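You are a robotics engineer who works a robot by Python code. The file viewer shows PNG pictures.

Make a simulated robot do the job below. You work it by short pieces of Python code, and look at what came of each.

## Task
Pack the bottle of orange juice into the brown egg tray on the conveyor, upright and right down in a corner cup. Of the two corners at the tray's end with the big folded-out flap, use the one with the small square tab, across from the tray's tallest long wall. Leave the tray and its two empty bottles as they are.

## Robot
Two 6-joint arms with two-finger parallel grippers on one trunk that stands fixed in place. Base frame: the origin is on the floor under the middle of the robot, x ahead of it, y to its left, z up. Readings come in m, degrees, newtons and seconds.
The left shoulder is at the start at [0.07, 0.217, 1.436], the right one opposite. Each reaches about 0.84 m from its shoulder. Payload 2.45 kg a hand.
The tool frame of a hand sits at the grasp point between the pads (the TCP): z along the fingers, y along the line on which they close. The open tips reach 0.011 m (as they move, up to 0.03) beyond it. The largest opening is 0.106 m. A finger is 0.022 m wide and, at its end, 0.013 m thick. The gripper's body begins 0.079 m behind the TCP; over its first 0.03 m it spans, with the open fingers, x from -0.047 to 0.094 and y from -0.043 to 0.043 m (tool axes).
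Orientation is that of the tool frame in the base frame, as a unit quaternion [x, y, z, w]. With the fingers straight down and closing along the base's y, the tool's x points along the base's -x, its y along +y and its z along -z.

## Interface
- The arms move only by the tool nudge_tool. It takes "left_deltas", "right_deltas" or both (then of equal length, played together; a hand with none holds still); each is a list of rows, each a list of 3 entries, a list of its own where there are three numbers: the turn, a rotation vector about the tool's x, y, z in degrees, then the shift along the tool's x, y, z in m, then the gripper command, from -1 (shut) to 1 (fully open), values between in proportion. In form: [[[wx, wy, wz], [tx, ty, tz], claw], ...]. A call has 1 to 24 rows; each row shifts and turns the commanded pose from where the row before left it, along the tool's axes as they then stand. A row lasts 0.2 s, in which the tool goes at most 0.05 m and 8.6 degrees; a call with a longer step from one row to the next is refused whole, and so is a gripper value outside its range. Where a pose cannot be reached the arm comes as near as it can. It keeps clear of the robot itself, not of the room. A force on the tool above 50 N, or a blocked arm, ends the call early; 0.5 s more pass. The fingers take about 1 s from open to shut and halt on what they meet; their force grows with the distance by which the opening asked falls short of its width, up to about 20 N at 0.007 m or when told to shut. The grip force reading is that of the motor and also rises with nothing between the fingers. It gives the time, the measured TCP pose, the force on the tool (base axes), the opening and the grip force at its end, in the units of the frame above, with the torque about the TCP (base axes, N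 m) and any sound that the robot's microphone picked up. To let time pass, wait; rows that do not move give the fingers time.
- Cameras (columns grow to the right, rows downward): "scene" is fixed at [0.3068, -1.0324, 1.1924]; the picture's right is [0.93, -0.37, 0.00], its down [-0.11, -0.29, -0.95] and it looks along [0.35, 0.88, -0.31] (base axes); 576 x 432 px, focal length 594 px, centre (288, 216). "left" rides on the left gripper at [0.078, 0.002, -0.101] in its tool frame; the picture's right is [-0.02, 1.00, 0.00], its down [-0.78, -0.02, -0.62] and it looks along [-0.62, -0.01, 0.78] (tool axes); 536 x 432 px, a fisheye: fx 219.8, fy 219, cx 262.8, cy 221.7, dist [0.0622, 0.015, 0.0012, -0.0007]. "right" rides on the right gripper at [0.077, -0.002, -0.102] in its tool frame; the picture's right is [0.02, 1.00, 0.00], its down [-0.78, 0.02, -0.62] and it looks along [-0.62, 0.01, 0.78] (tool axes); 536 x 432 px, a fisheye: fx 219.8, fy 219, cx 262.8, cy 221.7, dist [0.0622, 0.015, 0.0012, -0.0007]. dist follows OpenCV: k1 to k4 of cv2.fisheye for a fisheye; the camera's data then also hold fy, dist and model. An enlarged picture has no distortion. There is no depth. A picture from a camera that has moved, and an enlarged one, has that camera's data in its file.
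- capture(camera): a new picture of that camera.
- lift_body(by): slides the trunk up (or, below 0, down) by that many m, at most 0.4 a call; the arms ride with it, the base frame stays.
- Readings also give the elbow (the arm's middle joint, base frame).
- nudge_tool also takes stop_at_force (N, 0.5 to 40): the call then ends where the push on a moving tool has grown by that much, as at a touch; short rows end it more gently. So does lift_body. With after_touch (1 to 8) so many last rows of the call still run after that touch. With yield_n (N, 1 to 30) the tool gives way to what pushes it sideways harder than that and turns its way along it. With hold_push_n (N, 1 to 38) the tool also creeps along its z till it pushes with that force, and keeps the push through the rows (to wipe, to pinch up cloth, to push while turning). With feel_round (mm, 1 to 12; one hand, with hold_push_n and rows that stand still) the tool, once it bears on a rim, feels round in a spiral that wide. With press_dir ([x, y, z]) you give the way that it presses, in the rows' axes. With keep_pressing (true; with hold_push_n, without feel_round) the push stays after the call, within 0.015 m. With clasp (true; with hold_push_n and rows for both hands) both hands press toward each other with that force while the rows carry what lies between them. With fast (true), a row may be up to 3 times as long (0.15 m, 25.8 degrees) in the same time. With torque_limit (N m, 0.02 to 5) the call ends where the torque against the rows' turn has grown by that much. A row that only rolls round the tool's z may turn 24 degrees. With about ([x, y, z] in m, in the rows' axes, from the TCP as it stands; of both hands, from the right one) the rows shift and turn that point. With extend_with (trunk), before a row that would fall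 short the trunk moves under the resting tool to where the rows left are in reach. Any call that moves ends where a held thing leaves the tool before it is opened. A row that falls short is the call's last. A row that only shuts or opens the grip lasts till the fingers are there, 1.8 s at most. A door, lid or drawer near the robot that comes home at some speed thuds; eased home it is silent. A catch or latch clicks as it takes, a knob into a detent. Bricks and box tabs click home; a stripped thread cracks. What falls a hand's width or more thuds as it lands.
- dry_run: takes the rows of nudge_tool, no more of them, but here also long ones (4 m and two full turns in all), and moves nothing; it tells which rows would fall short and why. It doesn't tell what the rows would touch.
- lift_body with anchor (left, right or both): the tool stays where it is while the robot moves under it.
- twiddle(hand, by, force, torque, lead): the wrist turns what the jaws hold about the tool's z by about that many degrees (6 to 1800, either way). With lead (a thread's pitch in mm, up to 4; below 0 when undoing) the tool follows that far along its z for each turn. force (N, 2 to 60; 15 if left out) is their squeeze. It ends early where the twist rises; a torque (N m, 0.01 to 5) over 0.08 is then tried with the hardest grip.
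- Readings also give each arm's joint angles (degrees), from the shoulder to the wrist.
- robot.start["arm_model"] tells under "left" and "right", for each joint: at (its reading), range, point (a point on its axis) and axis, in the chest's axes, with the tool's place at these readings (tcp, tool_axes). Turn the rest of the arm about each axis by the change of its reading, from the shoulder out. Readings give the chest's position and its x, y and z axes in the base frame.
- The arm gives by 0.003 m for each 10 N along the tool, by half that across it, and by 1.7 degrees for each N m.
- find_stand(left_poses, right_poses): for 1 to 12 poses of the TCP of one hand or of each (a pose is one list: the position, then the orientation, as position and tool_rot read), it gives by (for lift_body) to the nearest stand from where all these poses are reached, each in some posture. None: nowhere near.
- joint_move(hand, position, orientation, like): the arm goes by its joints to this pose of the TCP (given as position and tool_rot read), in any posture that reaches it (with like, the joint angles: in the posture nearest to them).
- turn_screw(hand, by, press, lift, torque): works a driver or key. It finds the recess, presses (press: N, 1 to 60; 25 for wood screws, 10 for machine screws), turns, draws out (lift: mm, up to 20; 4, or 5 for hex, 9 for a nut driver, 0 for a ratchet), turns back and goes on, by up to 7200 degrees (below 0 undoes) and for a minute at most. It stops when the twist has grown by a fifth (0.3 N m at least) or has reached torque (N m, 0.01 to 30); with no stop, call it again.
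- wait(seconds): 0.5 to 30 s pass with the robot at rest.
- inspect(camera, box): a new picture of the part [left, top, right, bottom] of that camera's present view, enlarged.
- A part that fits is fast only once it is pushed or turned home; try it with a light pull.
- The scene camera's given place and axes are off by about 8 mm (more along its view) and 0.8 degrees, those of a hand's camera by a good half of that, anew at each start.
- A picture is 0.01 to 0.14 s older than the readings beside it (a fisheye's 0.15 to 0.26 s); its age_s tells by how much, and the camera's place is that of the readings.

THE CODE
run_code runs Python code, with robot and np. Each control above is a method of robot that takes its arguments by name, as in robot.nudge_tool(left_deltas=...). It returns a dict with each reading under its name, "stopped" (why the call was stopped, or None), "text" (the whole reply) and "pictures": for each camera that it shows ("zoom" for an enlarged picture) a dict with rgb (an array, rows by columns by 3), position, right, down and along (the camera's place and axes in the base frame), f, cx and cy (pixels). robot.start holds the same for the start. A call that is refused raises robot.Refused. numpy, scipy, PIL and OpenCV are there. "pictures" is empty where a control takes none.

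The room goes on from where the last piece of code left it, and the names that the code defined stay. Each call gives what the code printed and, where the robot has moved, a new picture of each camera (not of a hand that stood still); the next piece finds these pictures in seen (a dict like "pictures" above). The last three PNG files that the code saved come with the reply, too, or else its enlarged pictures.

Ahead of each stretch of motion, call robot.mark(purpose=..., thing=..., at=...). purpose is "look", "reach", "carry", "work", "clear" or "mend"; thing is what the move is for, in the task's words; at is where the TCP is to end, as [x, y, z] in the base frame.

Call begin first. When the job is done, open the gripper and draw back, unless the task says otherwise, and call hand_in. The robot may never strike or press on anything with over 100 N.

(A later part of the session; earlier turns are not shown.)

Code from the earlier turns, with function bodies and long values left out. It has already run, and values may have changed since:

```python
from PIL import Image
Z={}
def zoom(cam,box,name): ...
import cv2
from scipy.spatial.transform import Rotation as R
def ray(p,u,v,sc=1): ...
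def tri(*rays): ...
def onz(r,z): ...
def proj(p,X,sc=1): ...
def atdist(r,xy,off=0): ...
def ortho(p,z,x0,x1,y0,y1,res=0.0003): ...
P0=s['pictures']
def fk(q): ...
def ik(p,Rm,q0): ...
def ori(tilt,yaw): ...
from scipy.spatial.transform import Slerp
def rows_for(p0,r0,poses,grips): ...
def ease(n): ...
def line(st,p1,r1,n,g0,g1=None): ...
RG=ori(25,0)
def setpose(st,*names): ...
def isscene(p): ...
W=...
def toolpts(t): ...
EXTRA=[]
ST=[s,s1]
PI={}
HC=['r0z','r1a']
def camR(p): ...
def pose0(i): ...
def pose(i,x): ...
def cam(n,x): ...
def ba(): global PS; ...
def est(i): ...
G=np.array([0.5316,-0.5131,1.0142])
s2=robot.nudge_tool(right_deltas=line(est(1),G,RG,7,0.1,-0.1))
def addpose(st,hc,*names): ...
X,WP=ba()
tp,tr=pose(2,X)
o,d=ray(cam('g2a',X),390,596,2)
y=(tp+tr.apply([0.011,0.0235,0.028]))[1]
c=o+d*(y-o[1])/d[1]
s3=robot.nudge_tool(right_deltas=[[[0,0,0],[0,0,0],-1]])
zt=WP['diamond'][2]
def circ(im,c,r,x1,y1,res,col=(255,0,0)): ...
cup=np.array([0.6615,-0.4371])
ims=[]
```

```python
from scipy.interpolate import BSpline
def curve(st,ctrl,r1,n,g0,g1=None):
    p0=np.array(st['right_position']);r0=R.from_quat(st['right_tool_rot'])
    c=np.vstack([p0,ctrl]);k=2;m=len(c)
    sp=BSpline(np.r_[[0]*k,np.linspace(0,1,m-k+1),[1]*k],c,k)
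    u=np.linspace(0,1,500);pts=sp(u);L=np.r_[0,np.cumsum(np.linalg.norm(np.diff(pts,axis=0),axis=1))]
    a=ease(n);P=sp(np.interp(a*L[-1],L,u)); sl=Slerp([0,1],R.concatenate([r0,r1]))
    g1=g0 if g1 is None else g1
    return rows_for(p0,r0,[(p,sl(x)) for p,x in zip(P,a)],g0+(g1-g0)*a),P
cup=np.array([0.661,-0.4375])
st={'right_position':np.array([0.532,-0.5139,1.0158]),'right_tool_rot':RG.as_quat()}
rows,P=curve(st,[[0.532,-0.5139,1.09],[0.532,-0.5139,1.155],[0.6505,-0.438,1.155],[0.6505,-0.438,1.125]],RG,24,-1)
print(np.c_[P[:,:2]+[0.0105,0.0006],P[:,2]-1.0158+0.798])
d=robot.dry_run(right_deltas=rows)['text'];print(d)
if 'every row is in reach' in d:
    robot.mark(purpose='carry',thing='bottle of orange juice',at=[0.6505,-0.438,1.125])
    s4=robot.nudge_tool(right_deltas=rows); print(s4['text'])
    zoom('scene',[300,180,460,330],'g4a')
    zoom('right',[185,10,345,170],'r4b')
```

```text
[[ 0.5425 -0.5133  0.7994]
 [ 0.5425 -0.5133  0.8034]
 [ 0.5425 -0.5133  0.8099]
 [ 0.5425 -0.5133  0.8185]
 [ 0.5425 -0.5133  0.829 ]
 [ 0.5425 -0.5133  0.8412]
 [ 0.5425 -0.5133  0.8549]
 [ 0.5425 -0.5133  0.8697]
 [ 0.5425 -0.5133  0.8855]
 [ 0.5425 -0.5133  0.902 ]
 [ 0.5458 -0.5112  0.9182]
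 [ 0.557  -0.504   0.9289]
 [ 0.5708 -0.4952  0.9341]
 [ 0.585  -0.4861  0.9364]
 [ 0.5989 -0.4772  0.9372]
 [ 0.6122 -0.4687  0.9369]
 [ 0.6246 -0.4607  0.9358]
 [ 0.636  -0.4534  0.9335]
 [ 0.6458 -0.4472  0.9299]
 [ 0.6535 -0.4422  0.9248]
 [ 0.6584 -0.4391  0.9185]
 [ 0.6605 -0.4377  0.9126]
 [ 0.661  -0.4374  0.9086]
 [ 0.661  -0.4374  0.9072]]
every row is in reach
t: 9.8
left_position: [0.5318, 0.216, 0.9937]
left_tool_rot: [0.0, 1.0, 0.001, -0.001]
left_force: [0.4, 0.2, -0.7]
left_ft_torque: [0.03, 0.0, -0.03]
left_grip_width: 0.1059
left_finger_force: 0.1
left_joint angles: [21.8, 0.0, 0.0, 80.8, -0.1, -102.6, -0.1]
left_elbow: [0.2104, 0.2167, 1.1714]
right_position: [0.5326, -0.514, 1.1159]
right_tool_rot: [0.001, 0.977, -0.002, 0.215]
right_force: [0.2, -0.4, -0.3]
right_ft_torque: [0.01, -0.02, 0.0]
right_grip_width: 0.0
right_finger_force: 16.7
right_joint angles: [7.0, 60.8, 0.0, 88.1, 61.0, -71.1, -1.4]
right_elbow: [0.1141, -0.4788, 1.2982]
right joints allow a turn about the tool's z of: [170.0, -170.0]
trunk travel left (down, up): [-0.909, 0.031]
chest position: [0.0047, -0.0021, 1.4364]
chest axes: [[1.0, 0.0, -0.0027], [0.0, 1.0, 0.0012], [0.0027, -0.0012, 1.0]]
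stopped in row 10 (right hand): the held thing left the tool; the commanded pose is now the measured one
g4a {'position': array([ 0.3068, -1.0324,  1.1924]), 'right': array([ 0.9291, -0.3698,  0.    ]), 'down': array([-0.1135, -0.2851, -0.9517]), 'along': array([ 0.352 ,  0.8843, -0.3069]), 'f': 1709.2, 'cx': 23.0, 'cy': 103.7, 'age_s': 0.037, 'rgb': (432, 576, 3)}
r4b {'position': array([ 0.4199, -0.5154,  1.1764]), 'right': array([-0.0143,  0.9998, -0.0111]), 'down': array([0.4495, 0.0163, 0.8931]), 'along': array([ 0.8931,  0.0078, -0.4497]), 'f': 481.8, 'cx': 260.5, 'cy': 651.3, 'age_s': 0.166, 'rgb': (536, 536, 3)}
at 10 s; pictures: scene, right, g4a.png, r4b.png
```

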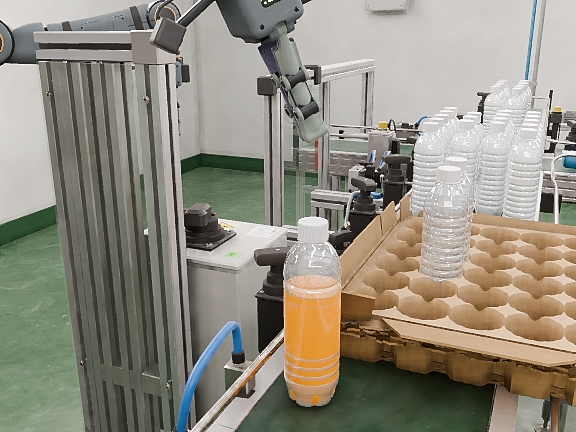

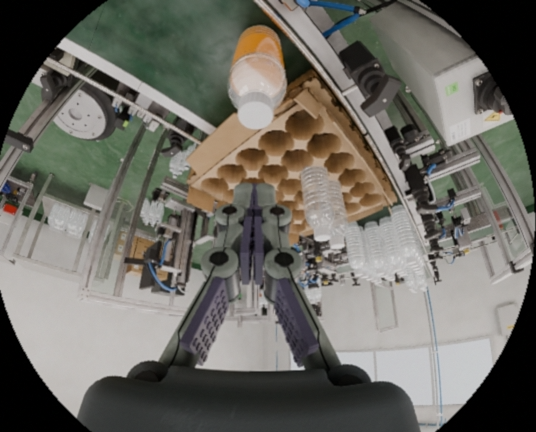

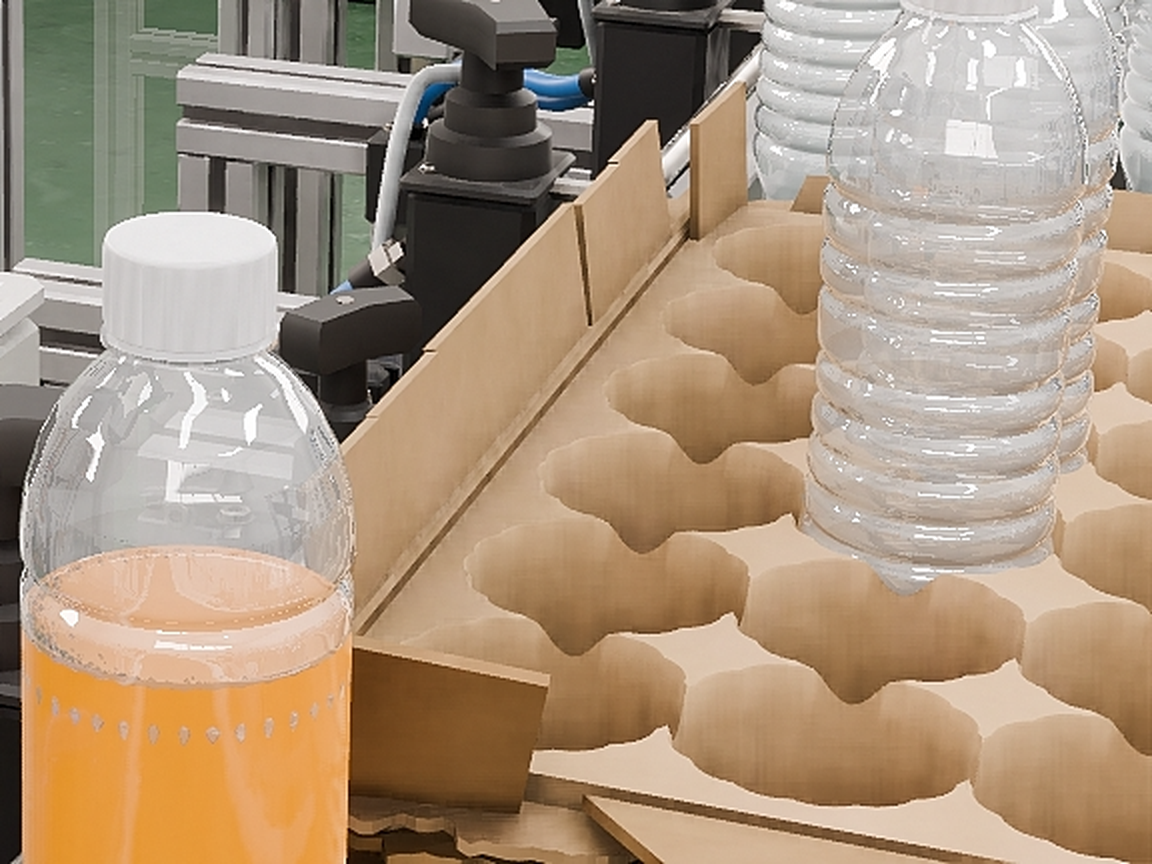

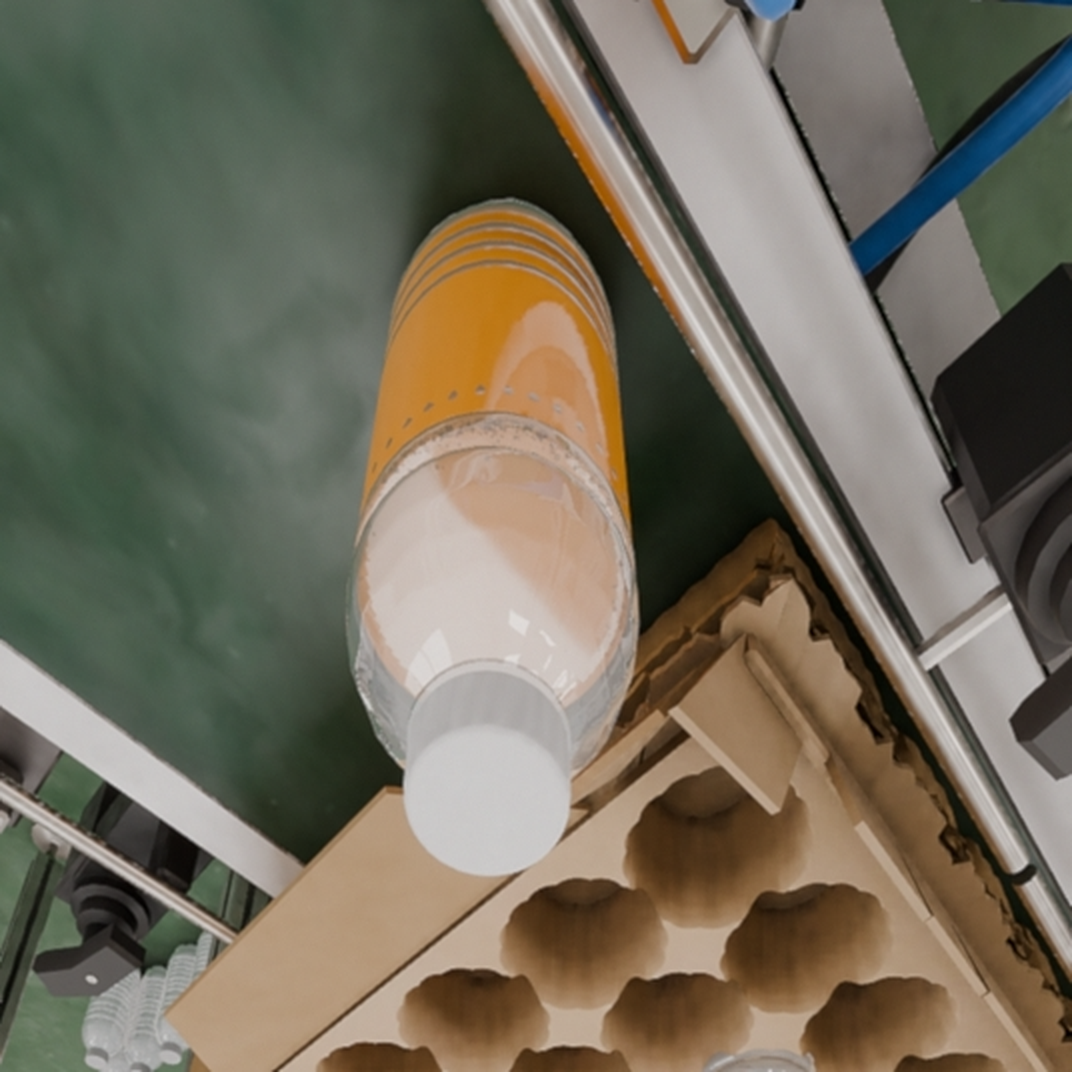

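```python
zoom('scene',[265,205,385,295],'d4')
zoom('scene',[255,325,375,415],'e4')
zoom('right',[180,60,410,250],'r4c')
addpose(s4,'r4b','r4c')
W['cap2']=[('g4a',191,238),('r4b',487,797)]
W['tabA'].append(('r4b',668,713)); W['tabB'].append(('r4b',774,814)); W['diamond'].append(('r4b',694,951)); W['slit1'].append(('r4b',927,920)); W['slit2'].append(('r4b',985,995))
X,WP=ba()
cap=WP['cap2']
c=cam('d',X)
for ul,ur,v in((322,612,200),(318,614,312),(330,595,335),(245,680,420),(198,728,540),(184,741,640),(190,733,700),(184,740,740),(187,738,850)):
    p=atdist(ray(c,(ul+ur)/2,v,2),WP['cap']); print('depth %.4f dia %.4f'%(WP['cap'][2]-p[2],(ur-ul)/2/c['f']*((p-c['position'])@c['along'])))
o1,d1=ray(P0['right'],505,325)
for uv in((625,122),(697,122)):
    o2,d2=ray(Z['j'],*uv,2); t=np.linalg.solve(np.c_[d1[:2],-d2[:2]],(o2-o1)[:2]); print('post edge',o2+t[1]*d2)
```

```text
d4 {'position': array([ 0.3068, -1.0324,  1.1924]), 'right': array([ 0.9291, -0.3698,  0.    ]), 'down': array([-0.1135, -0.2851, -0.9517]), 'along': array([ 0.352 ,  0.8843, -0.3069]), 'f': 2848.6, 'cx': 110.4, 'cy': 52.8, 'age_s': 0.037, 'rgb': (432, 576, 3)}
e4 {'position': array([ 0.3068, -1.0324,  1.1924]), 'right': array([ 0.9291, -0.3698,  0.    ]), 'down': array([-0.1135, -0.2851, -0.9517]), 'along': array([ 0.352 ,  0.8843, -0.3069]), 'f': 2848.6, 'cx': 158.4, 'cy': -523.2, 'age_s': 0.037, 'rgb': (432, 576, 3)}
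r4c {'position': array([ 0.4199, -0.5154,  1.1764]), 'right': array([-0.0143,  0.9998, -0.0111]), 'down': array([0.4495, 0.0163, 0.8931]), 'along': array([ 0.8931,  0.0078, -0.4497]), 'f': 390.8, 'cx': 180.3, 'cy': 435.1, 'age_s': 0.166, 'rgb': (536, 536, 3)}
cap [ 0.5431 -0.5133  1.0039] [[-1.9, 2.3], [-0.3, 0.9], [0.7, 3.0], [-0.2, -1.8]]
slit1 [ 0.6549 -0.3701  0.9017] [[1.6, -1.0], [0.1, 0.1], [0.2, 0.0], [-0.2, -1.2]]
slit2 [ 0.6883 -0.3353  0.902 ] [[1.4, -1.9], [0.3, 0.1], [0.1, -0.6], [-0.5, -0.4]]
screw [ 0.5669 -0.3474  0.9101] [[1.1, 1.3], [-0.8, 0.7], [0.9, -0.2]]
screw2 [ 0.7407 -0.1853  0.8595] [[-0.1, 0.2], [0.0, 0.1]]
screw3 [ 0.8379 -0.0538  0.8512] [[-0.7, 1.4], [0.0, 0.7]]
diamond [ 0.7079 -0.4366  0.8618] [[0.4, -2.3], [1.1, -0.7], [-1.6, 0.2], [0.1, -0.4]]
tabA [ 0.5883 -0.4684  0.9006] [[-0.3, -0.3], [-0.7, -0.3], [0.6, 0.8], [0.6, -0.3]]
tabB [ 0.6208 -0.4302  0.8971] [[-0.5, -0.2], [0.2, 0.2], [0.7, 0.0]]
wallA [ 0.6204 -0.4059  0.9021] [[-0.1, -0.0], [0.1, 0.1]]
rag [ 0.5791 -0.437   0.8496] [[0.4, 0.1], [-0.4, -0.2]]
cap2 [ 0.5415 -0.5157  1.0043] [[-0.8, 0.6], [-0.1, 0.6]]
g0b [-0.4 -0. ]; g0b [ 0.3 -0.4]; g0b [0.1 0.5]; g0b [ 0.7 -0.4]; g1b [ 0.5 -0.5]; g1b [-0.3 -0.1]; g1b [0.2 0.4]; g1b [-0.2 -0.6]; g2b [1.2 0.5]; g2b [-0.2  0.1]; g2b [-1.2  0.2]; g2b [-0.6  0.7]; r0z [ 0.4 -0.9]; r0z [ 1.3 -1.3]; r0z [-0.5 -0. ]; r0z [-0.9  0.4]; g0a [-4.4  0.5]; r1a [ 3.6 -0.5]; r1a [ 2.5 -0.6]; r1a [-4.9  0.5]; r1a [-0.8  0. ]; g1a [ 2.7 -2.8]; 
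scene [-0.0005 -0.0043  0.0004] [ 0.1607  0.0782 -0.1037] hand [-0.002   0.0044  0.0111] [-0.4294  0.0923 -0.2558] tool [ 0.0171 -0.0342 -0.1232 -0.0911  0.0265  0.0112  0.0101] pose [ 0.0003 -0.0001  0.0001  0.0009 -0.001  -0.0006  0.0001 -0.0002  0.0003
 -0.0009 -0.0027 -0.0013  0.0001  0.0001  0.0001  0.0002  0.0012  0.0004
 -0.0004  0.0003 -0.0004 -0.0002  0.0026  0.0012]
cap sd [0.001  0.0005 0.0012]
depth 0.0053 dia 0.0308
depth 0.0180 dia 0.0317
depth 0.0206 dia 0.0284
depth 0.0303 dia 0.0468
depth 0.0442 dia 0.0575
depth 0.0560 dia 0.0607
depth 0.0631 dia 0.0594
depth 0.0678 dia 0.0610
depth 0.0811 dia 0.0608
post edge [ 0.4437 -0.2339  1.1854]
post edge [ 0.4768 -0.1835  1.1849]
at 10 s; pictures: d4.png, e4.png, r4c.png
```

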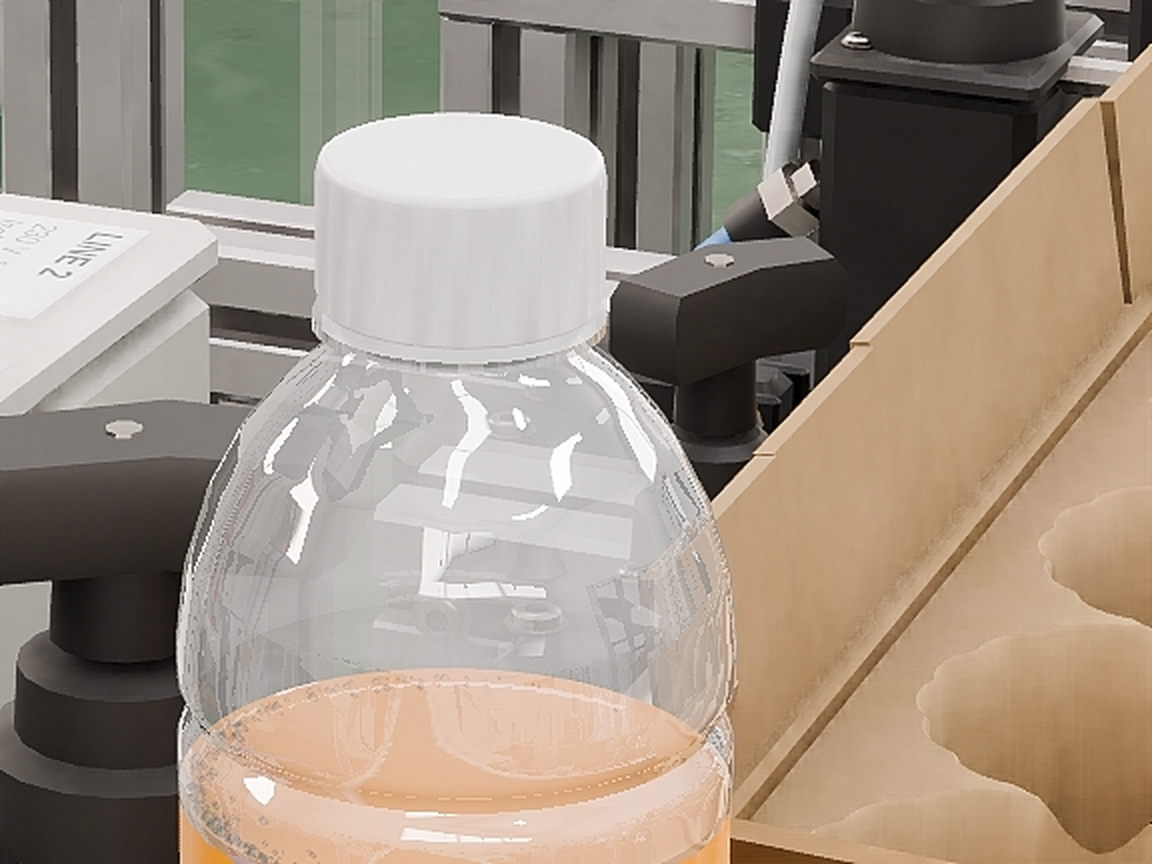

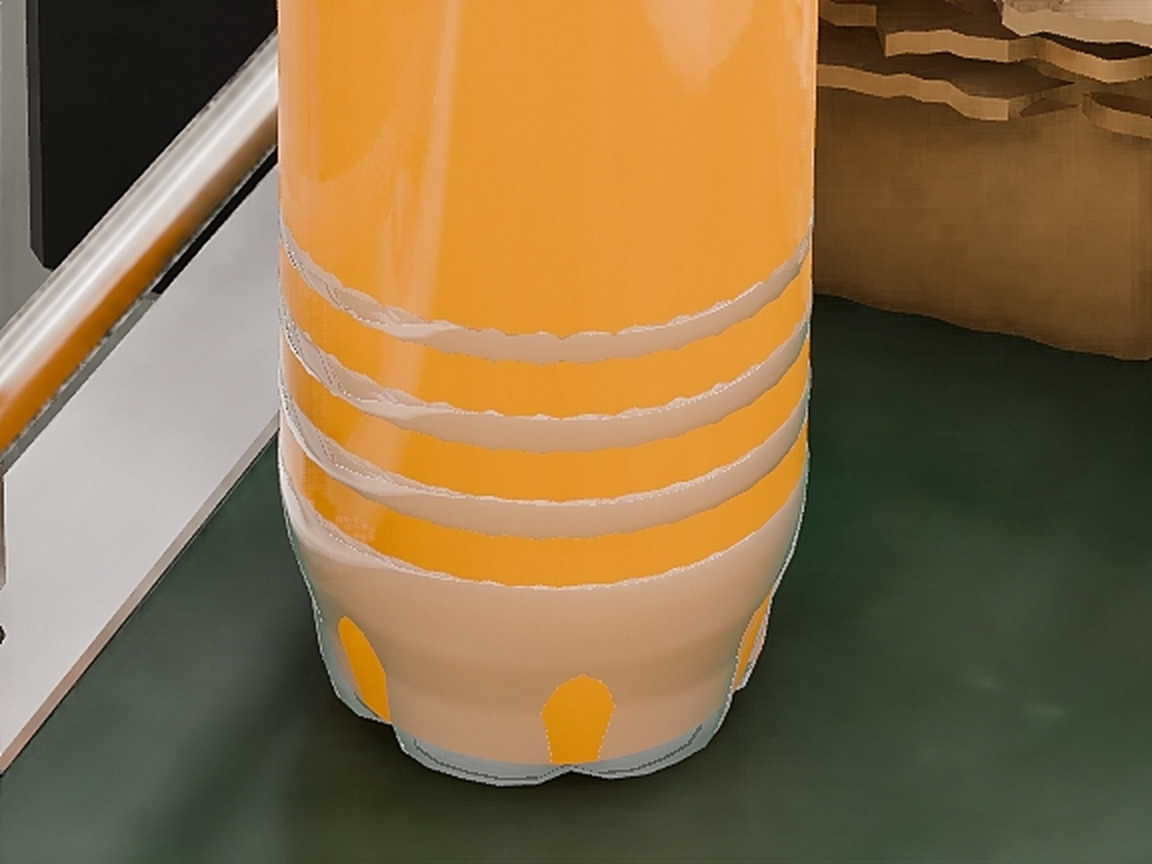

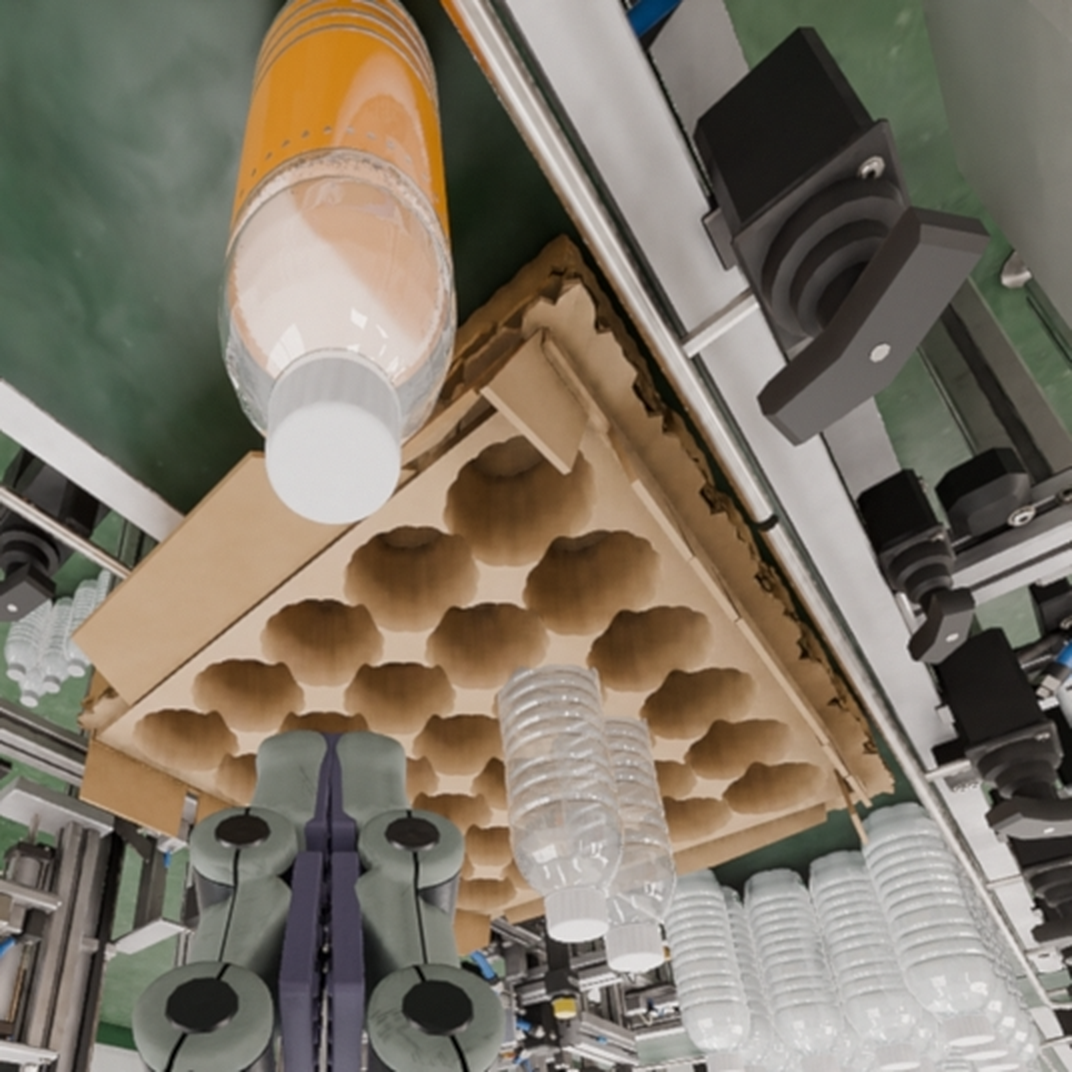

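```python
c4=cam('r4c',X)
E1=tri(ray(cam('emp',X),473,223,2),ray(c4,577,930,2)); E2=tri(ray(cam('emp',X),542,135,2),ray(c4,635,964,2)); print('empty caps',E1,E2)
print('far wall top corner',tri(ray(cam('b',X),121,782,2),ray(c4,80,799,2)))
print('flap corner',tri(ray(cam('b',X),147,520,2),ray(c4,73,637,2)))
zt=WP['diamond'][2]; cup=WP['diamond'][:2]-[0.0453,0.0003]; print(cup)
ims=[]
for n in('a','r4b'):
    im=ortho(cam(n,X),zt,0.60,0.78,-0.53,-0.35,0.0003)
    for dx,dy in((0,0),(0.0453,0.0453),(0.0453,-0.0453),(0.0906,0)): circ(im,cup+(dx,dy),0.0335,0.78,-0.35,0.0003)
    ims.append(im)
Image.fromarray(np.hstack(ims)).save('o1.png')
zoom('right',[255,100,345,175],'r4d'); PI['r4d']=PI['r4b']
RG=ori(35,0)
q=np.array(s4['right_joint angles'])
for p in([0.5415,-0.5157,1.0],[0.5415,-0.5157,0.929],[0.5415,-0.5157,1.065],[0.662,-0.437,1.065],[0.662,-0.437,0.93]):
    q,e=ik(np.array(p),RG.as_matrix(),q); print(p,q.round(0),round(e,4),'elbow',fk(q)[2][3],'wrist',fk(q)[2][5])
G=np.array([cap[0],cap[1],cap[2]-0.075])
rows=line(est(3),G,RG,16,0.65)
print(robot.dry_run(right_deltas=rows)['text'])
```

```text
empty caps (array([ 0.7981, -0.3916,  1.0099]), [0.0001, 0.0001]) (array([ 0.8445, -0.3457,  1.01  ]), [0.0007, 0.0007])
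far wall top corner (array([ 0.8468, -0.6797,  0.9058]), [0.0, 0.0])
flap corner (array([ 0.7368, -0.6563,  0.8752]), [0.0004, 0.0004])
[ 0.6626 -0.4369]
r4d {'position': array([ 0.4199, -0.5154,  1.1764]), 'right': array([-0.0143,  0.9998, -0.0111]), 'down': array([0.4495, 0.0163, 0.8931]), 'along': array([ 0.8931,  0.0078, -0.4497]), 'f': 1155.8, 'cx': 44.5, 'cy': 757.7, 'age_s': 0.166, 'rgb': (536, 536, 3)}
[0.5415, -0.5157, 1.0] [  2.  48.   0.  76.  56. -49. -14.] 0.0 elbow [ 0.1083 -0.4376  1.2361] wrist [ 0.417  -0.5157  1.1778]
[0.5415, -0.5157, 0.929] [  8.  39.   0.  62.  55. -43. -26.] 0.0 elbow [ 0.1311 -0.4037  1.2091] wrist [ 0.417  -0.5157  1.1068]
[0.5415, -0.5157, 1.065] [ -1.  58.   0.  85.  60. -52.  -5.] 0.0 elbow [ 0.0984 -0.469   1.2754] wrist [ 0.417  -0.5157  1.2428]
[0.662, -0.437, 1.065] [ 29.  29.   0.  67.  32. -64. -12.] 0.0 elbow [ 0.2233 -0.3619  1.2227] wrist [ 0.5375 -0.437   1.2428]
[0.662, -0.437, 0.93] [ 37.  22.   0.  33.  35. -40. -29.] 0.0 elbow [ 0.2584 -0.3295  1.2316] wrist [ 0.5375 -0.437   1.1078]
every row is in reach
at 10 s; pictures: scene, o1.png, r4d.png
```

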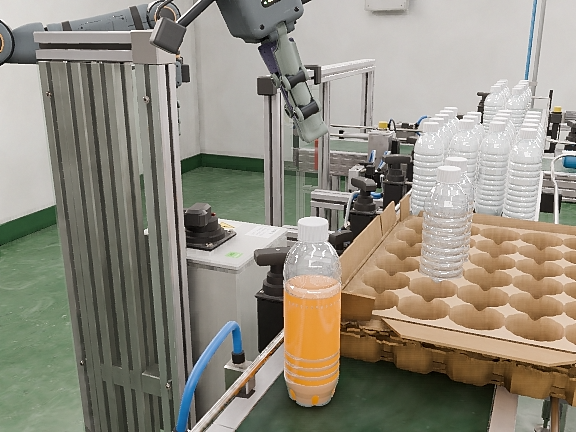

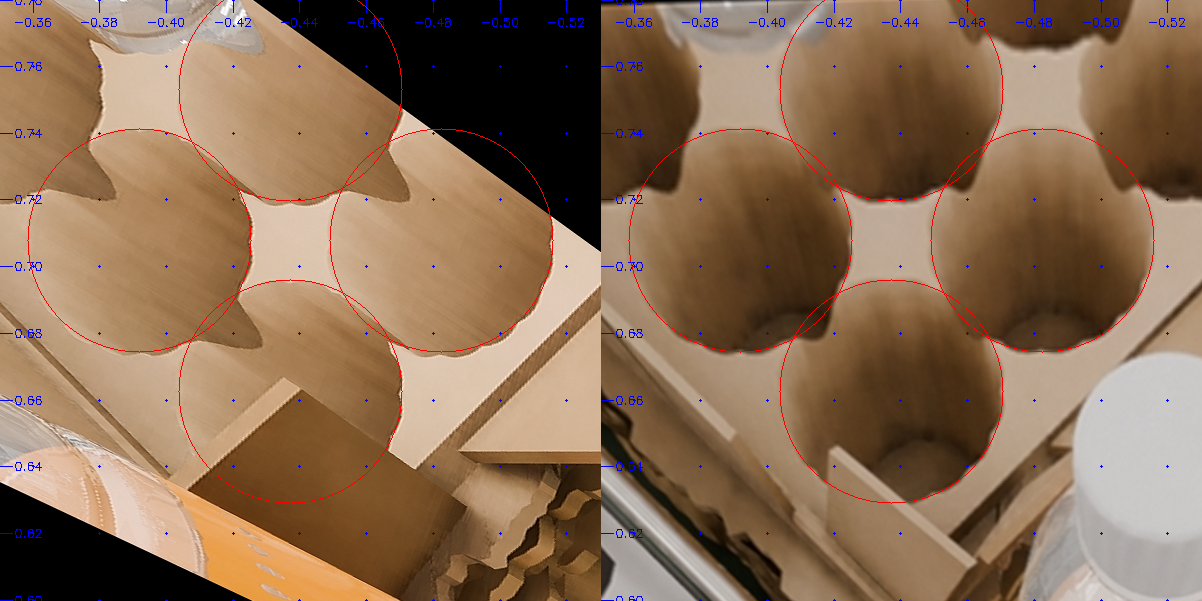

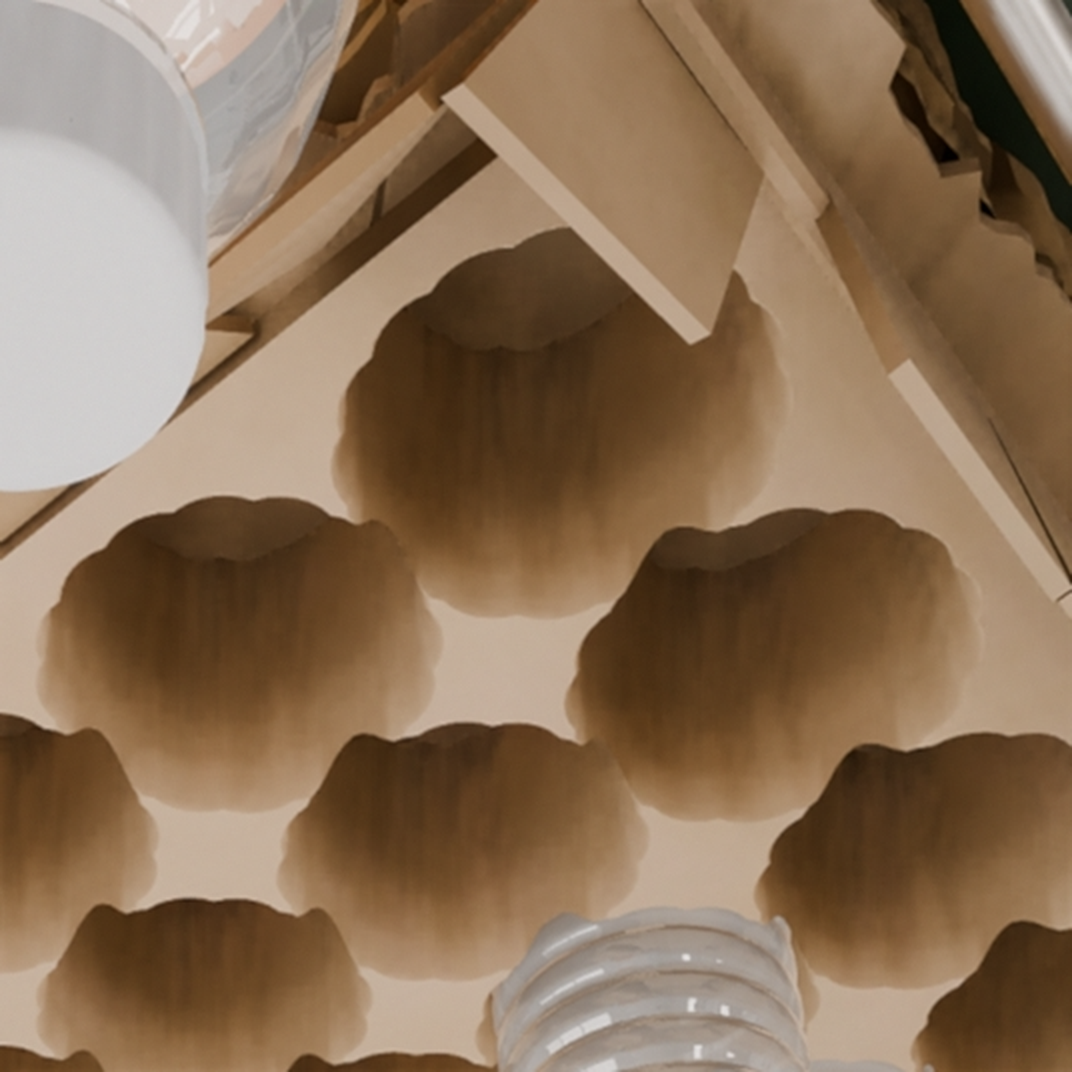

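```python
robot.mark(purpose='mend',thing='bottle of orange juice',at=G.tolist())
s5=robot.nudge_tool(right_deltas=rows); print(s5['text'])
zoom('scene',[200,170,400,330],'g5a')
zoom('right',[140,50,380,330],'r5a')
```

```text
t: 13.4
left_position: [0.5318, 0.2159, 0.9937]
left_tool_rot: [0.0, 1.0, 0.001, -0.001]
left_force: [0.4, -0.3, 0.1]
left_ft_torque: [-0.03, 0.04, -0.01]
left_grip_width: 0.1059
left_finger_force: 0.0
left_joint angles: [21.8, 0.0, 0.0, 80.8, -0.1, -102.6, -0.1]
left_elbow: [0.2104, 0.2167, 1.1714]
right_position: [0.5417, -0.5163, 0.9299]
right_tool_rot: [-0.001, 0.954, 0.0, 0.3]
right_force: [0.0, -0.3, 0.0]
right_ft_torque: [0.02, 0.0, 0.01]
right_grip_width: 0.0873
right_finger_force: 0.1
right_joint angles: [6.9, 39.2, 0.0, 62.7, 55.0, -42.8, -25.3]
right_elbow: [0.1274, -0.4051, 1.2101]
right joints allow a turn about the tool's z of: [190.0, -140.0]
trunk travel left (down, up): [-0.909, 0.031]
chest position: [0.0048, -0.002, 1.4365]
chest axes: [[1.0, 0.0, -0.0028], [0.0, 1.0, 0.0011], [0.0028, -0.0011, 1.0]]
g5a {'position': array([ 0.3068, -1.0324,  1.1924]), 'right': array([ 0.9291, -0.3698,  0.    ]), 'down': array([-0.1135, -0.2851, -0.9517]), 'along': array([ 0.352 ,  0.8843, -0.3069]), 'f': 1602.3, 'cx': 255.6, 'cy': 124.2, 'age_s': 0.044, 'rgb': (432, 576, 3)}
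r5a {'position': array([ 0.4188, -0.5171,  0.9686]), 'right': array([-0.0192,  0.9997, -0.0131]), 'down': array([0.286 , 0.0181, 0.9581]), 'along': array([ 0.9581,  0.0146, -0.2862]), 'f': 330.5, 'cx': 274.5, 'cy': 343.7, 'age_s': 0.173, 'rgb': (536, 536, 3)}
at 13 s; pictures: scene, right, g5a.png, r5a.png
```

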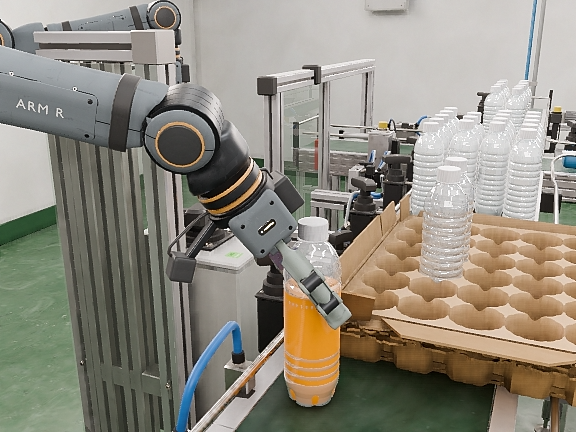

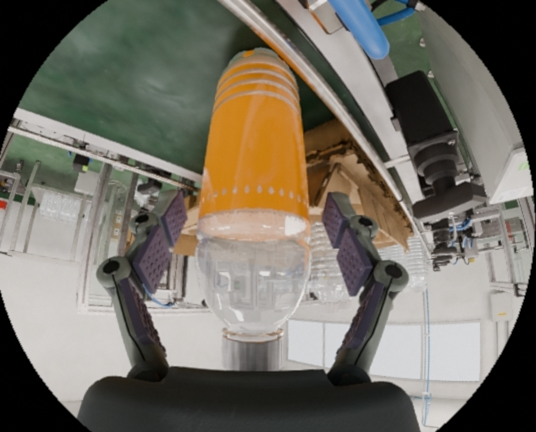

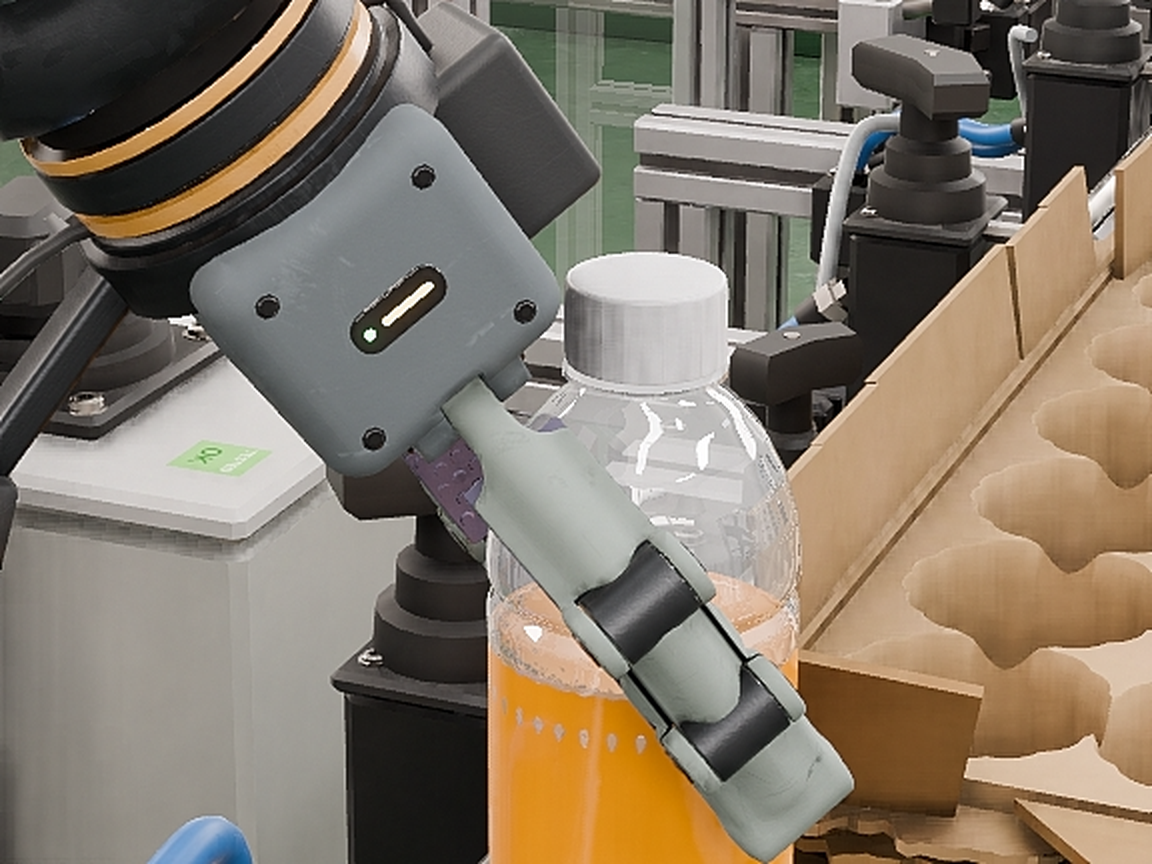

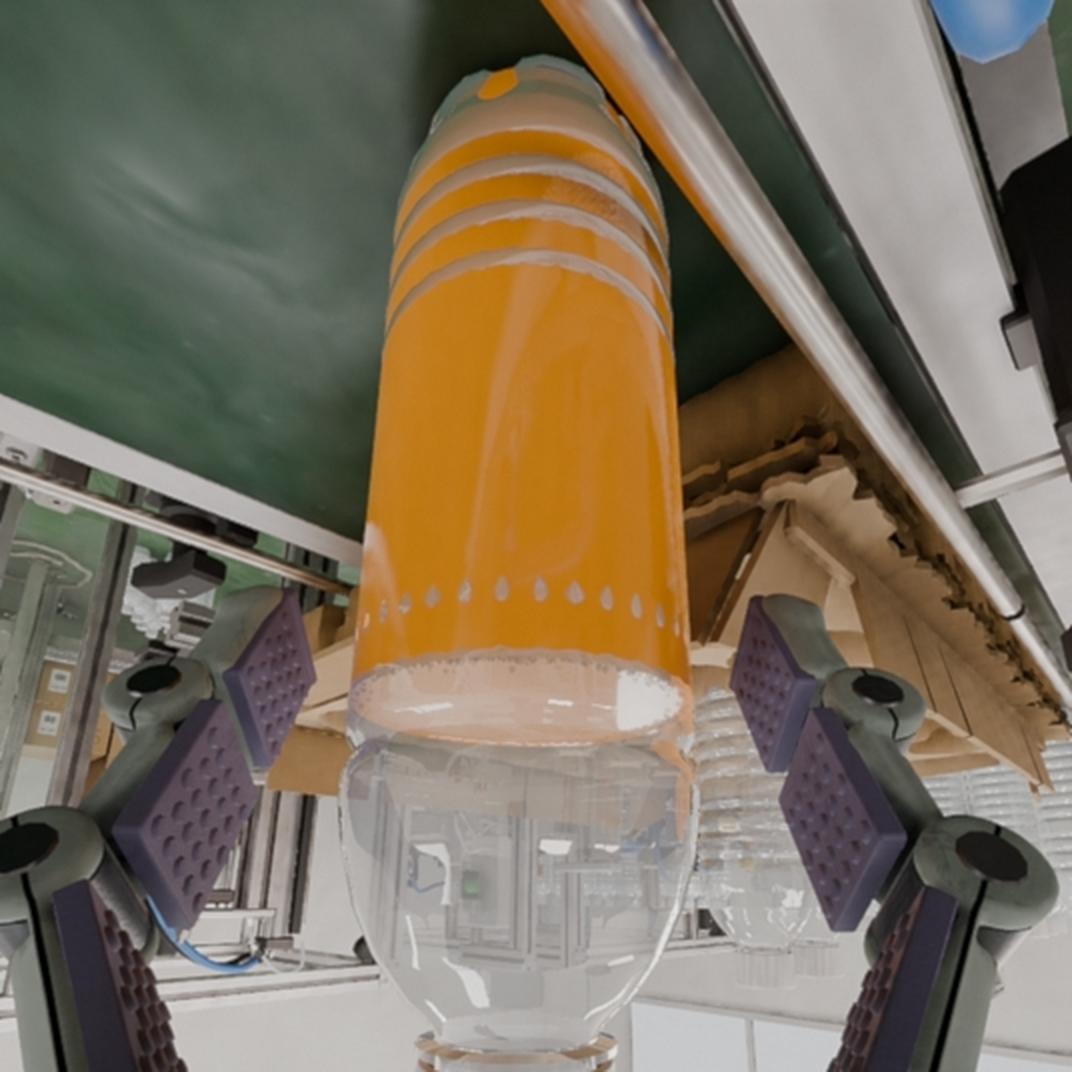

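```python
s6=robot.nudge_tool(right_deltas=[[[0,0,0],[0,0,0],-1]])
def show(st): print({k:st[k] for k in st if k.startswith('right_') or k in('stopped','t')}, st['text'].splitlines()[-1])
show(s6)
if 0.055<s6['right_grip_width']<0.064:
    robot.mark(purpose='carry',thing='bottle of orange juice',at=(G+[0,0,0.01]).tolist())
    st={'right_position':G,'right_tool_rot':RG.as_quat()}
    s7=robot.nudge_tool(right_deltas=line(st,G+[0,0,0.01],RG,4,-1)); show(s7)
    zoom('scene',[190,190,440,420],'g7a')
    zoom('right',[140,50,380,330],'r7a')
```

```text
{'stopped': None, 't': 14.8, 'right_position': [0.5418, -0.5162, 0.9304], 'right_tool_rot': [0.001, 0.953, 0.0, 0.303], 'right_force': [-0.4, 1.5, 1.8], 'right_mean force': [0.63, 0.14, 0.9], 'right_ft_torque': [0.01, -0.02, 0.02], 'right_grip_width': 0.0537, 'right_finger_force': 18.7, 'right_joint angles': [6.8, 39.2, 0.0, 62.7, 55.1, -42.4, -25.2], 'right_elbow': [0.1274, -0.4051, 1.2101]} chest axes: [[1.0, 0.0001, -0.0025], [-0.0001, 1.0, 0.0006], [0.0025, -0.0006, 1.0]]
at 15 s; pictures: scene, right
```

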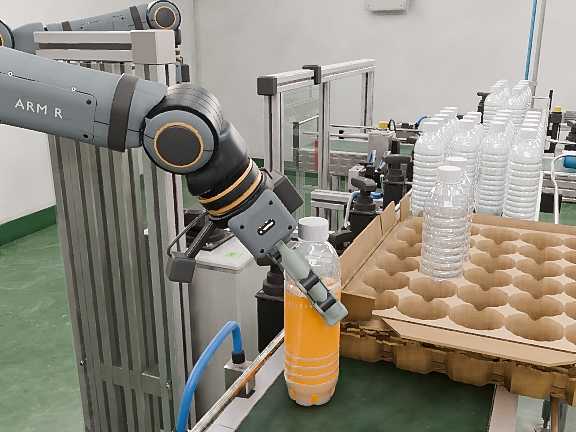

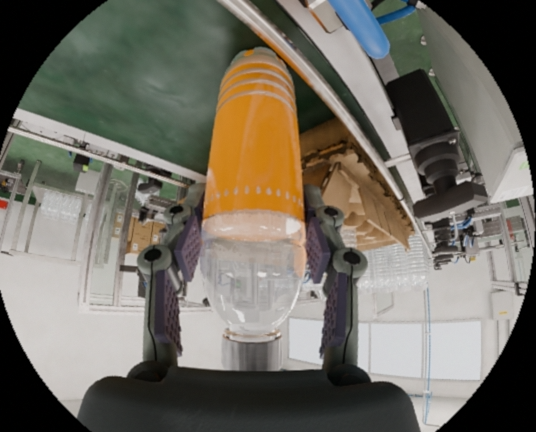

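```python
print(s6['text'])
zoom('scene',[200,170,400,330],'g6a')
zoom('right',[140,50,380,330],'r6a')
```

```text
t: 14.8
left_position: [0.5316, 0.2163, 0.9938]
left_tool_rot: [0.0, 1.0, 0.001, -0.001]
left_force: [-0.2, -0.7, 0.0]
left_mean force: [-0.02, 0.04, 0.12]
left_ft_torque: [0.03, 0.01, 0.01]
left_grip_width: 0.1059
left_finger_force: 0.1
left_joint angles: [21.8, -0.1, 0.0, 80.8, -0.1, -102.6, -0.1]
left_elbow: [0.2097, 0.2197, 1.1715]
right_position: [0.5418, -0.5162, 0.9304]
right_tool_rot: [0.001, 0.953, 0.0, 0.303]
right_force: [-0.4, 1.5, 1.8]
right_mean force: [0.63, 0.14, 0.9]
right_ft_torque: [0.01, -0.02, 0.02]
right_grip_width: 0.0537
right_finger_force: 18.7
right_joint angles: [6.8, 39.2, 0.0, 62.7, 55.1, -42.4, -25.2]
right_elbow: [0.1274, -0.4051, 1.2101]
right joints allow a turn about the tool's z of: [190.0, -140.0]
trunk travel left (down, up): [-0.909, 0.031]
chest position: [0.0044, -0.0013, 1.4365]
chest axes: [[1.0, 0.0001, -0.0025], [-0.0001, 1.0, 0.0006], [0.0025, -0.0006, 1.0]]
g6a {'position': array([ 0.3068, -1.0324,  1.1924]), 'right': array([ 0.9291, -0.3698,  0.    ]), 'down': array([-0.1135, -0.2851, -0.9517]), 'along': array([ 0.352 ,  0.8843, -0.3069]), 'f': 1602.3, 'cx': 255.6, 'cy': 124.2, 'age_s': 0.031, 'rgb': (432, 576, 3)}
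r6a {'position': array([ 0.4199, -0.5166,  0.9685]), 'right': array([-0.0156,  0.9998, -0.0126]), 'down': array([0.2805, 0.0166, 0.9597]), 'along': array([ 0.9597,  0.0114, -0.2807]), 'f': 330.5, 'cx': 274.5, 'cy': 343.7, 'age_s': 0.16, 'rgb': (536, 536, 3)}
at 15 s; pictures: g6a.png, r6a.png
```

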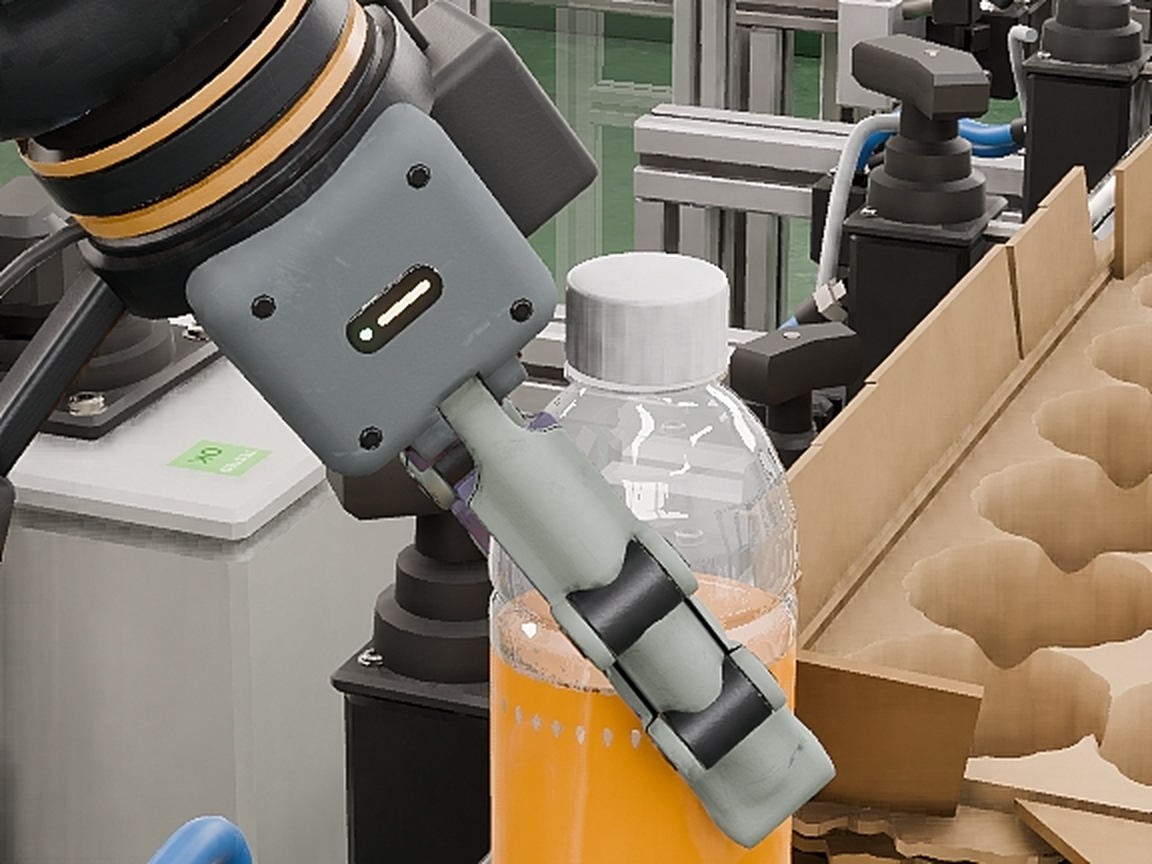

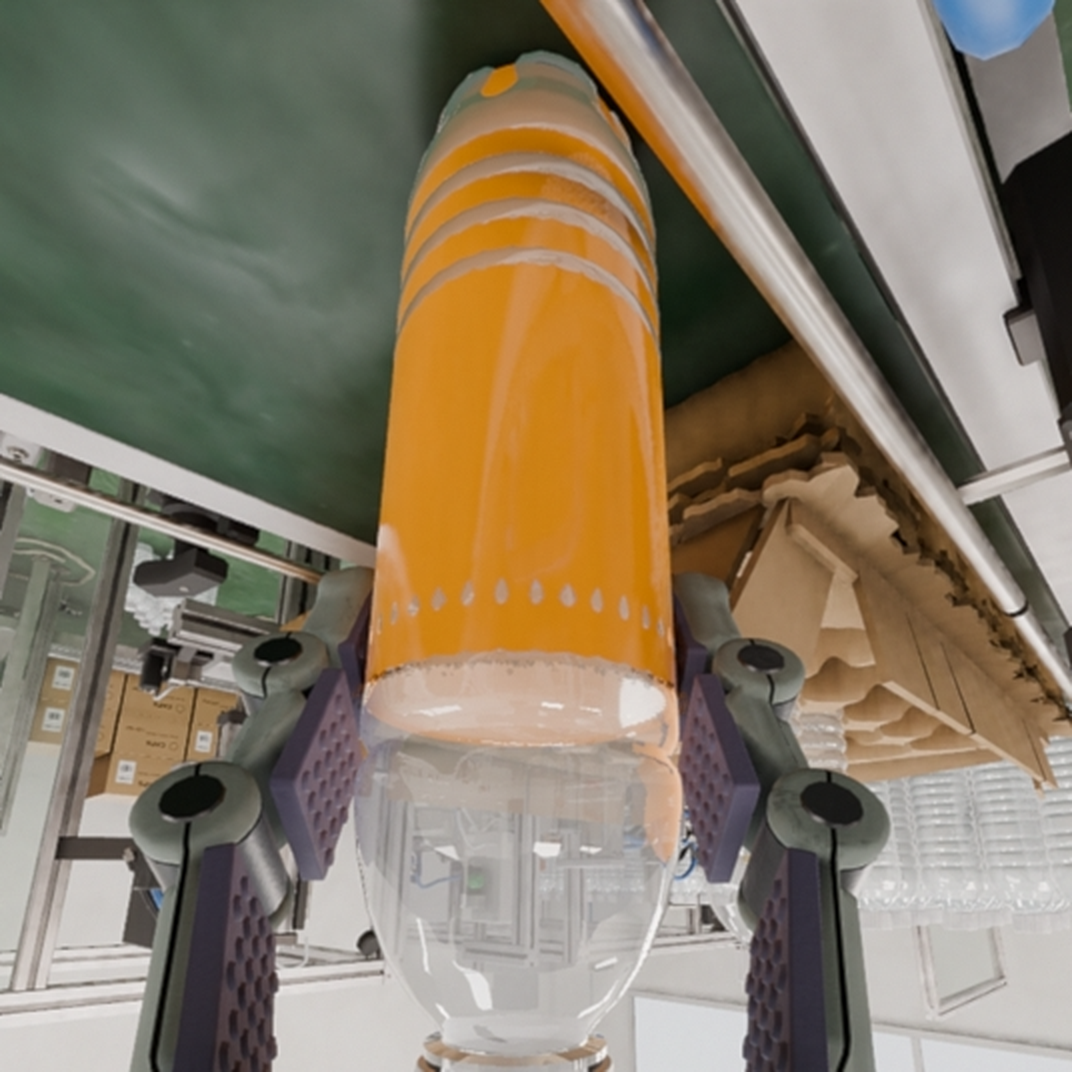

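```python
robot.mark(purpose='carry',thing='bottle of orange juice',at=(G+[0,0,0.01]).tolist())
st={'right_position':G,'right_tool_rot':RG.as_quat()}
s7=robot.nudge_tool(right_deltas=line(st,G+[0,0,0.01],RG,4,-1)); show(s7)
zoom('scene',[255,325,375,415],'e7')
zoom('scene',[200,170,400,330],'g7a')
zoom('right',[140,50,380,330],'r7a')
```

```text
{'stopped': None, 't': 16.9, 'right_position': [0.5418, -0.5172, 0.941], 'right_tool_rot': [0.001, 0.953, 0.0, 0.302], 'right_force': [0.4, 0.3, -4.1], 'right_ft_torque': [0.02, -0.02, 0.02], 'right_grip_width': 0.0533, 'right_finger_force': 17.9, 'right_joint angles': [5.6, 40.6, 0.0, 65.5, 54.8, -43.5, -22.7], 'right_elbow': [0.1209, -0.4109, 1.2156]} chest axes: [[1.0, 0.0, -0.0032], [0.0, 1.0, 0.0016], [0.0032, -0.0016, 1.0]]
e7 {'position': array([ 0.3068, -1.0324,  1.1924]), 'right': array([ 0.9291, -0.3698,  0.    ]), 'down': array([-0.1135, -0.2851, -0.9517]), 'along': array([ 0.352 ,  0.8843, -0.3069]), 'f': 2848.6, 'cx': 158.4, 'cy': -523.2, 'age_s': 0.035, 'rgb': (432, 576, 3)}
g7a {'position': array([ 0.3068, -1.0324,  1.1924]), 'right': array([ 0.9291, -0.3698,  0.    ]), 'down': array([-0.1135, -0.2851, -0.9517]), 'along': array([ 0.352 ,  0.8843, -0.3069]), 'f': 1602.3, 'cx': 255.6, 'cy': 124.2, 'age_s': 0.035, 'rgb': (432, 576, 3)}
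r7a {'position': array([ 0.4195, -0.5166,  0.9798]), 'right': array([-0.0129,  0.9998, -0.0113]), 'down': array([0.2815, 0.0146, 0.9594]), 'along': array([ 0.9594,  0.0092, -0.2817]), 'f': 330.5, 'cx': 274.5, 'cy': 343.7, 'age_s': 0.164, 'rgb': (536, 536, 3)}
at 17 s; pictures: scene, right, e7.png, g7a.png, r7a.png
```

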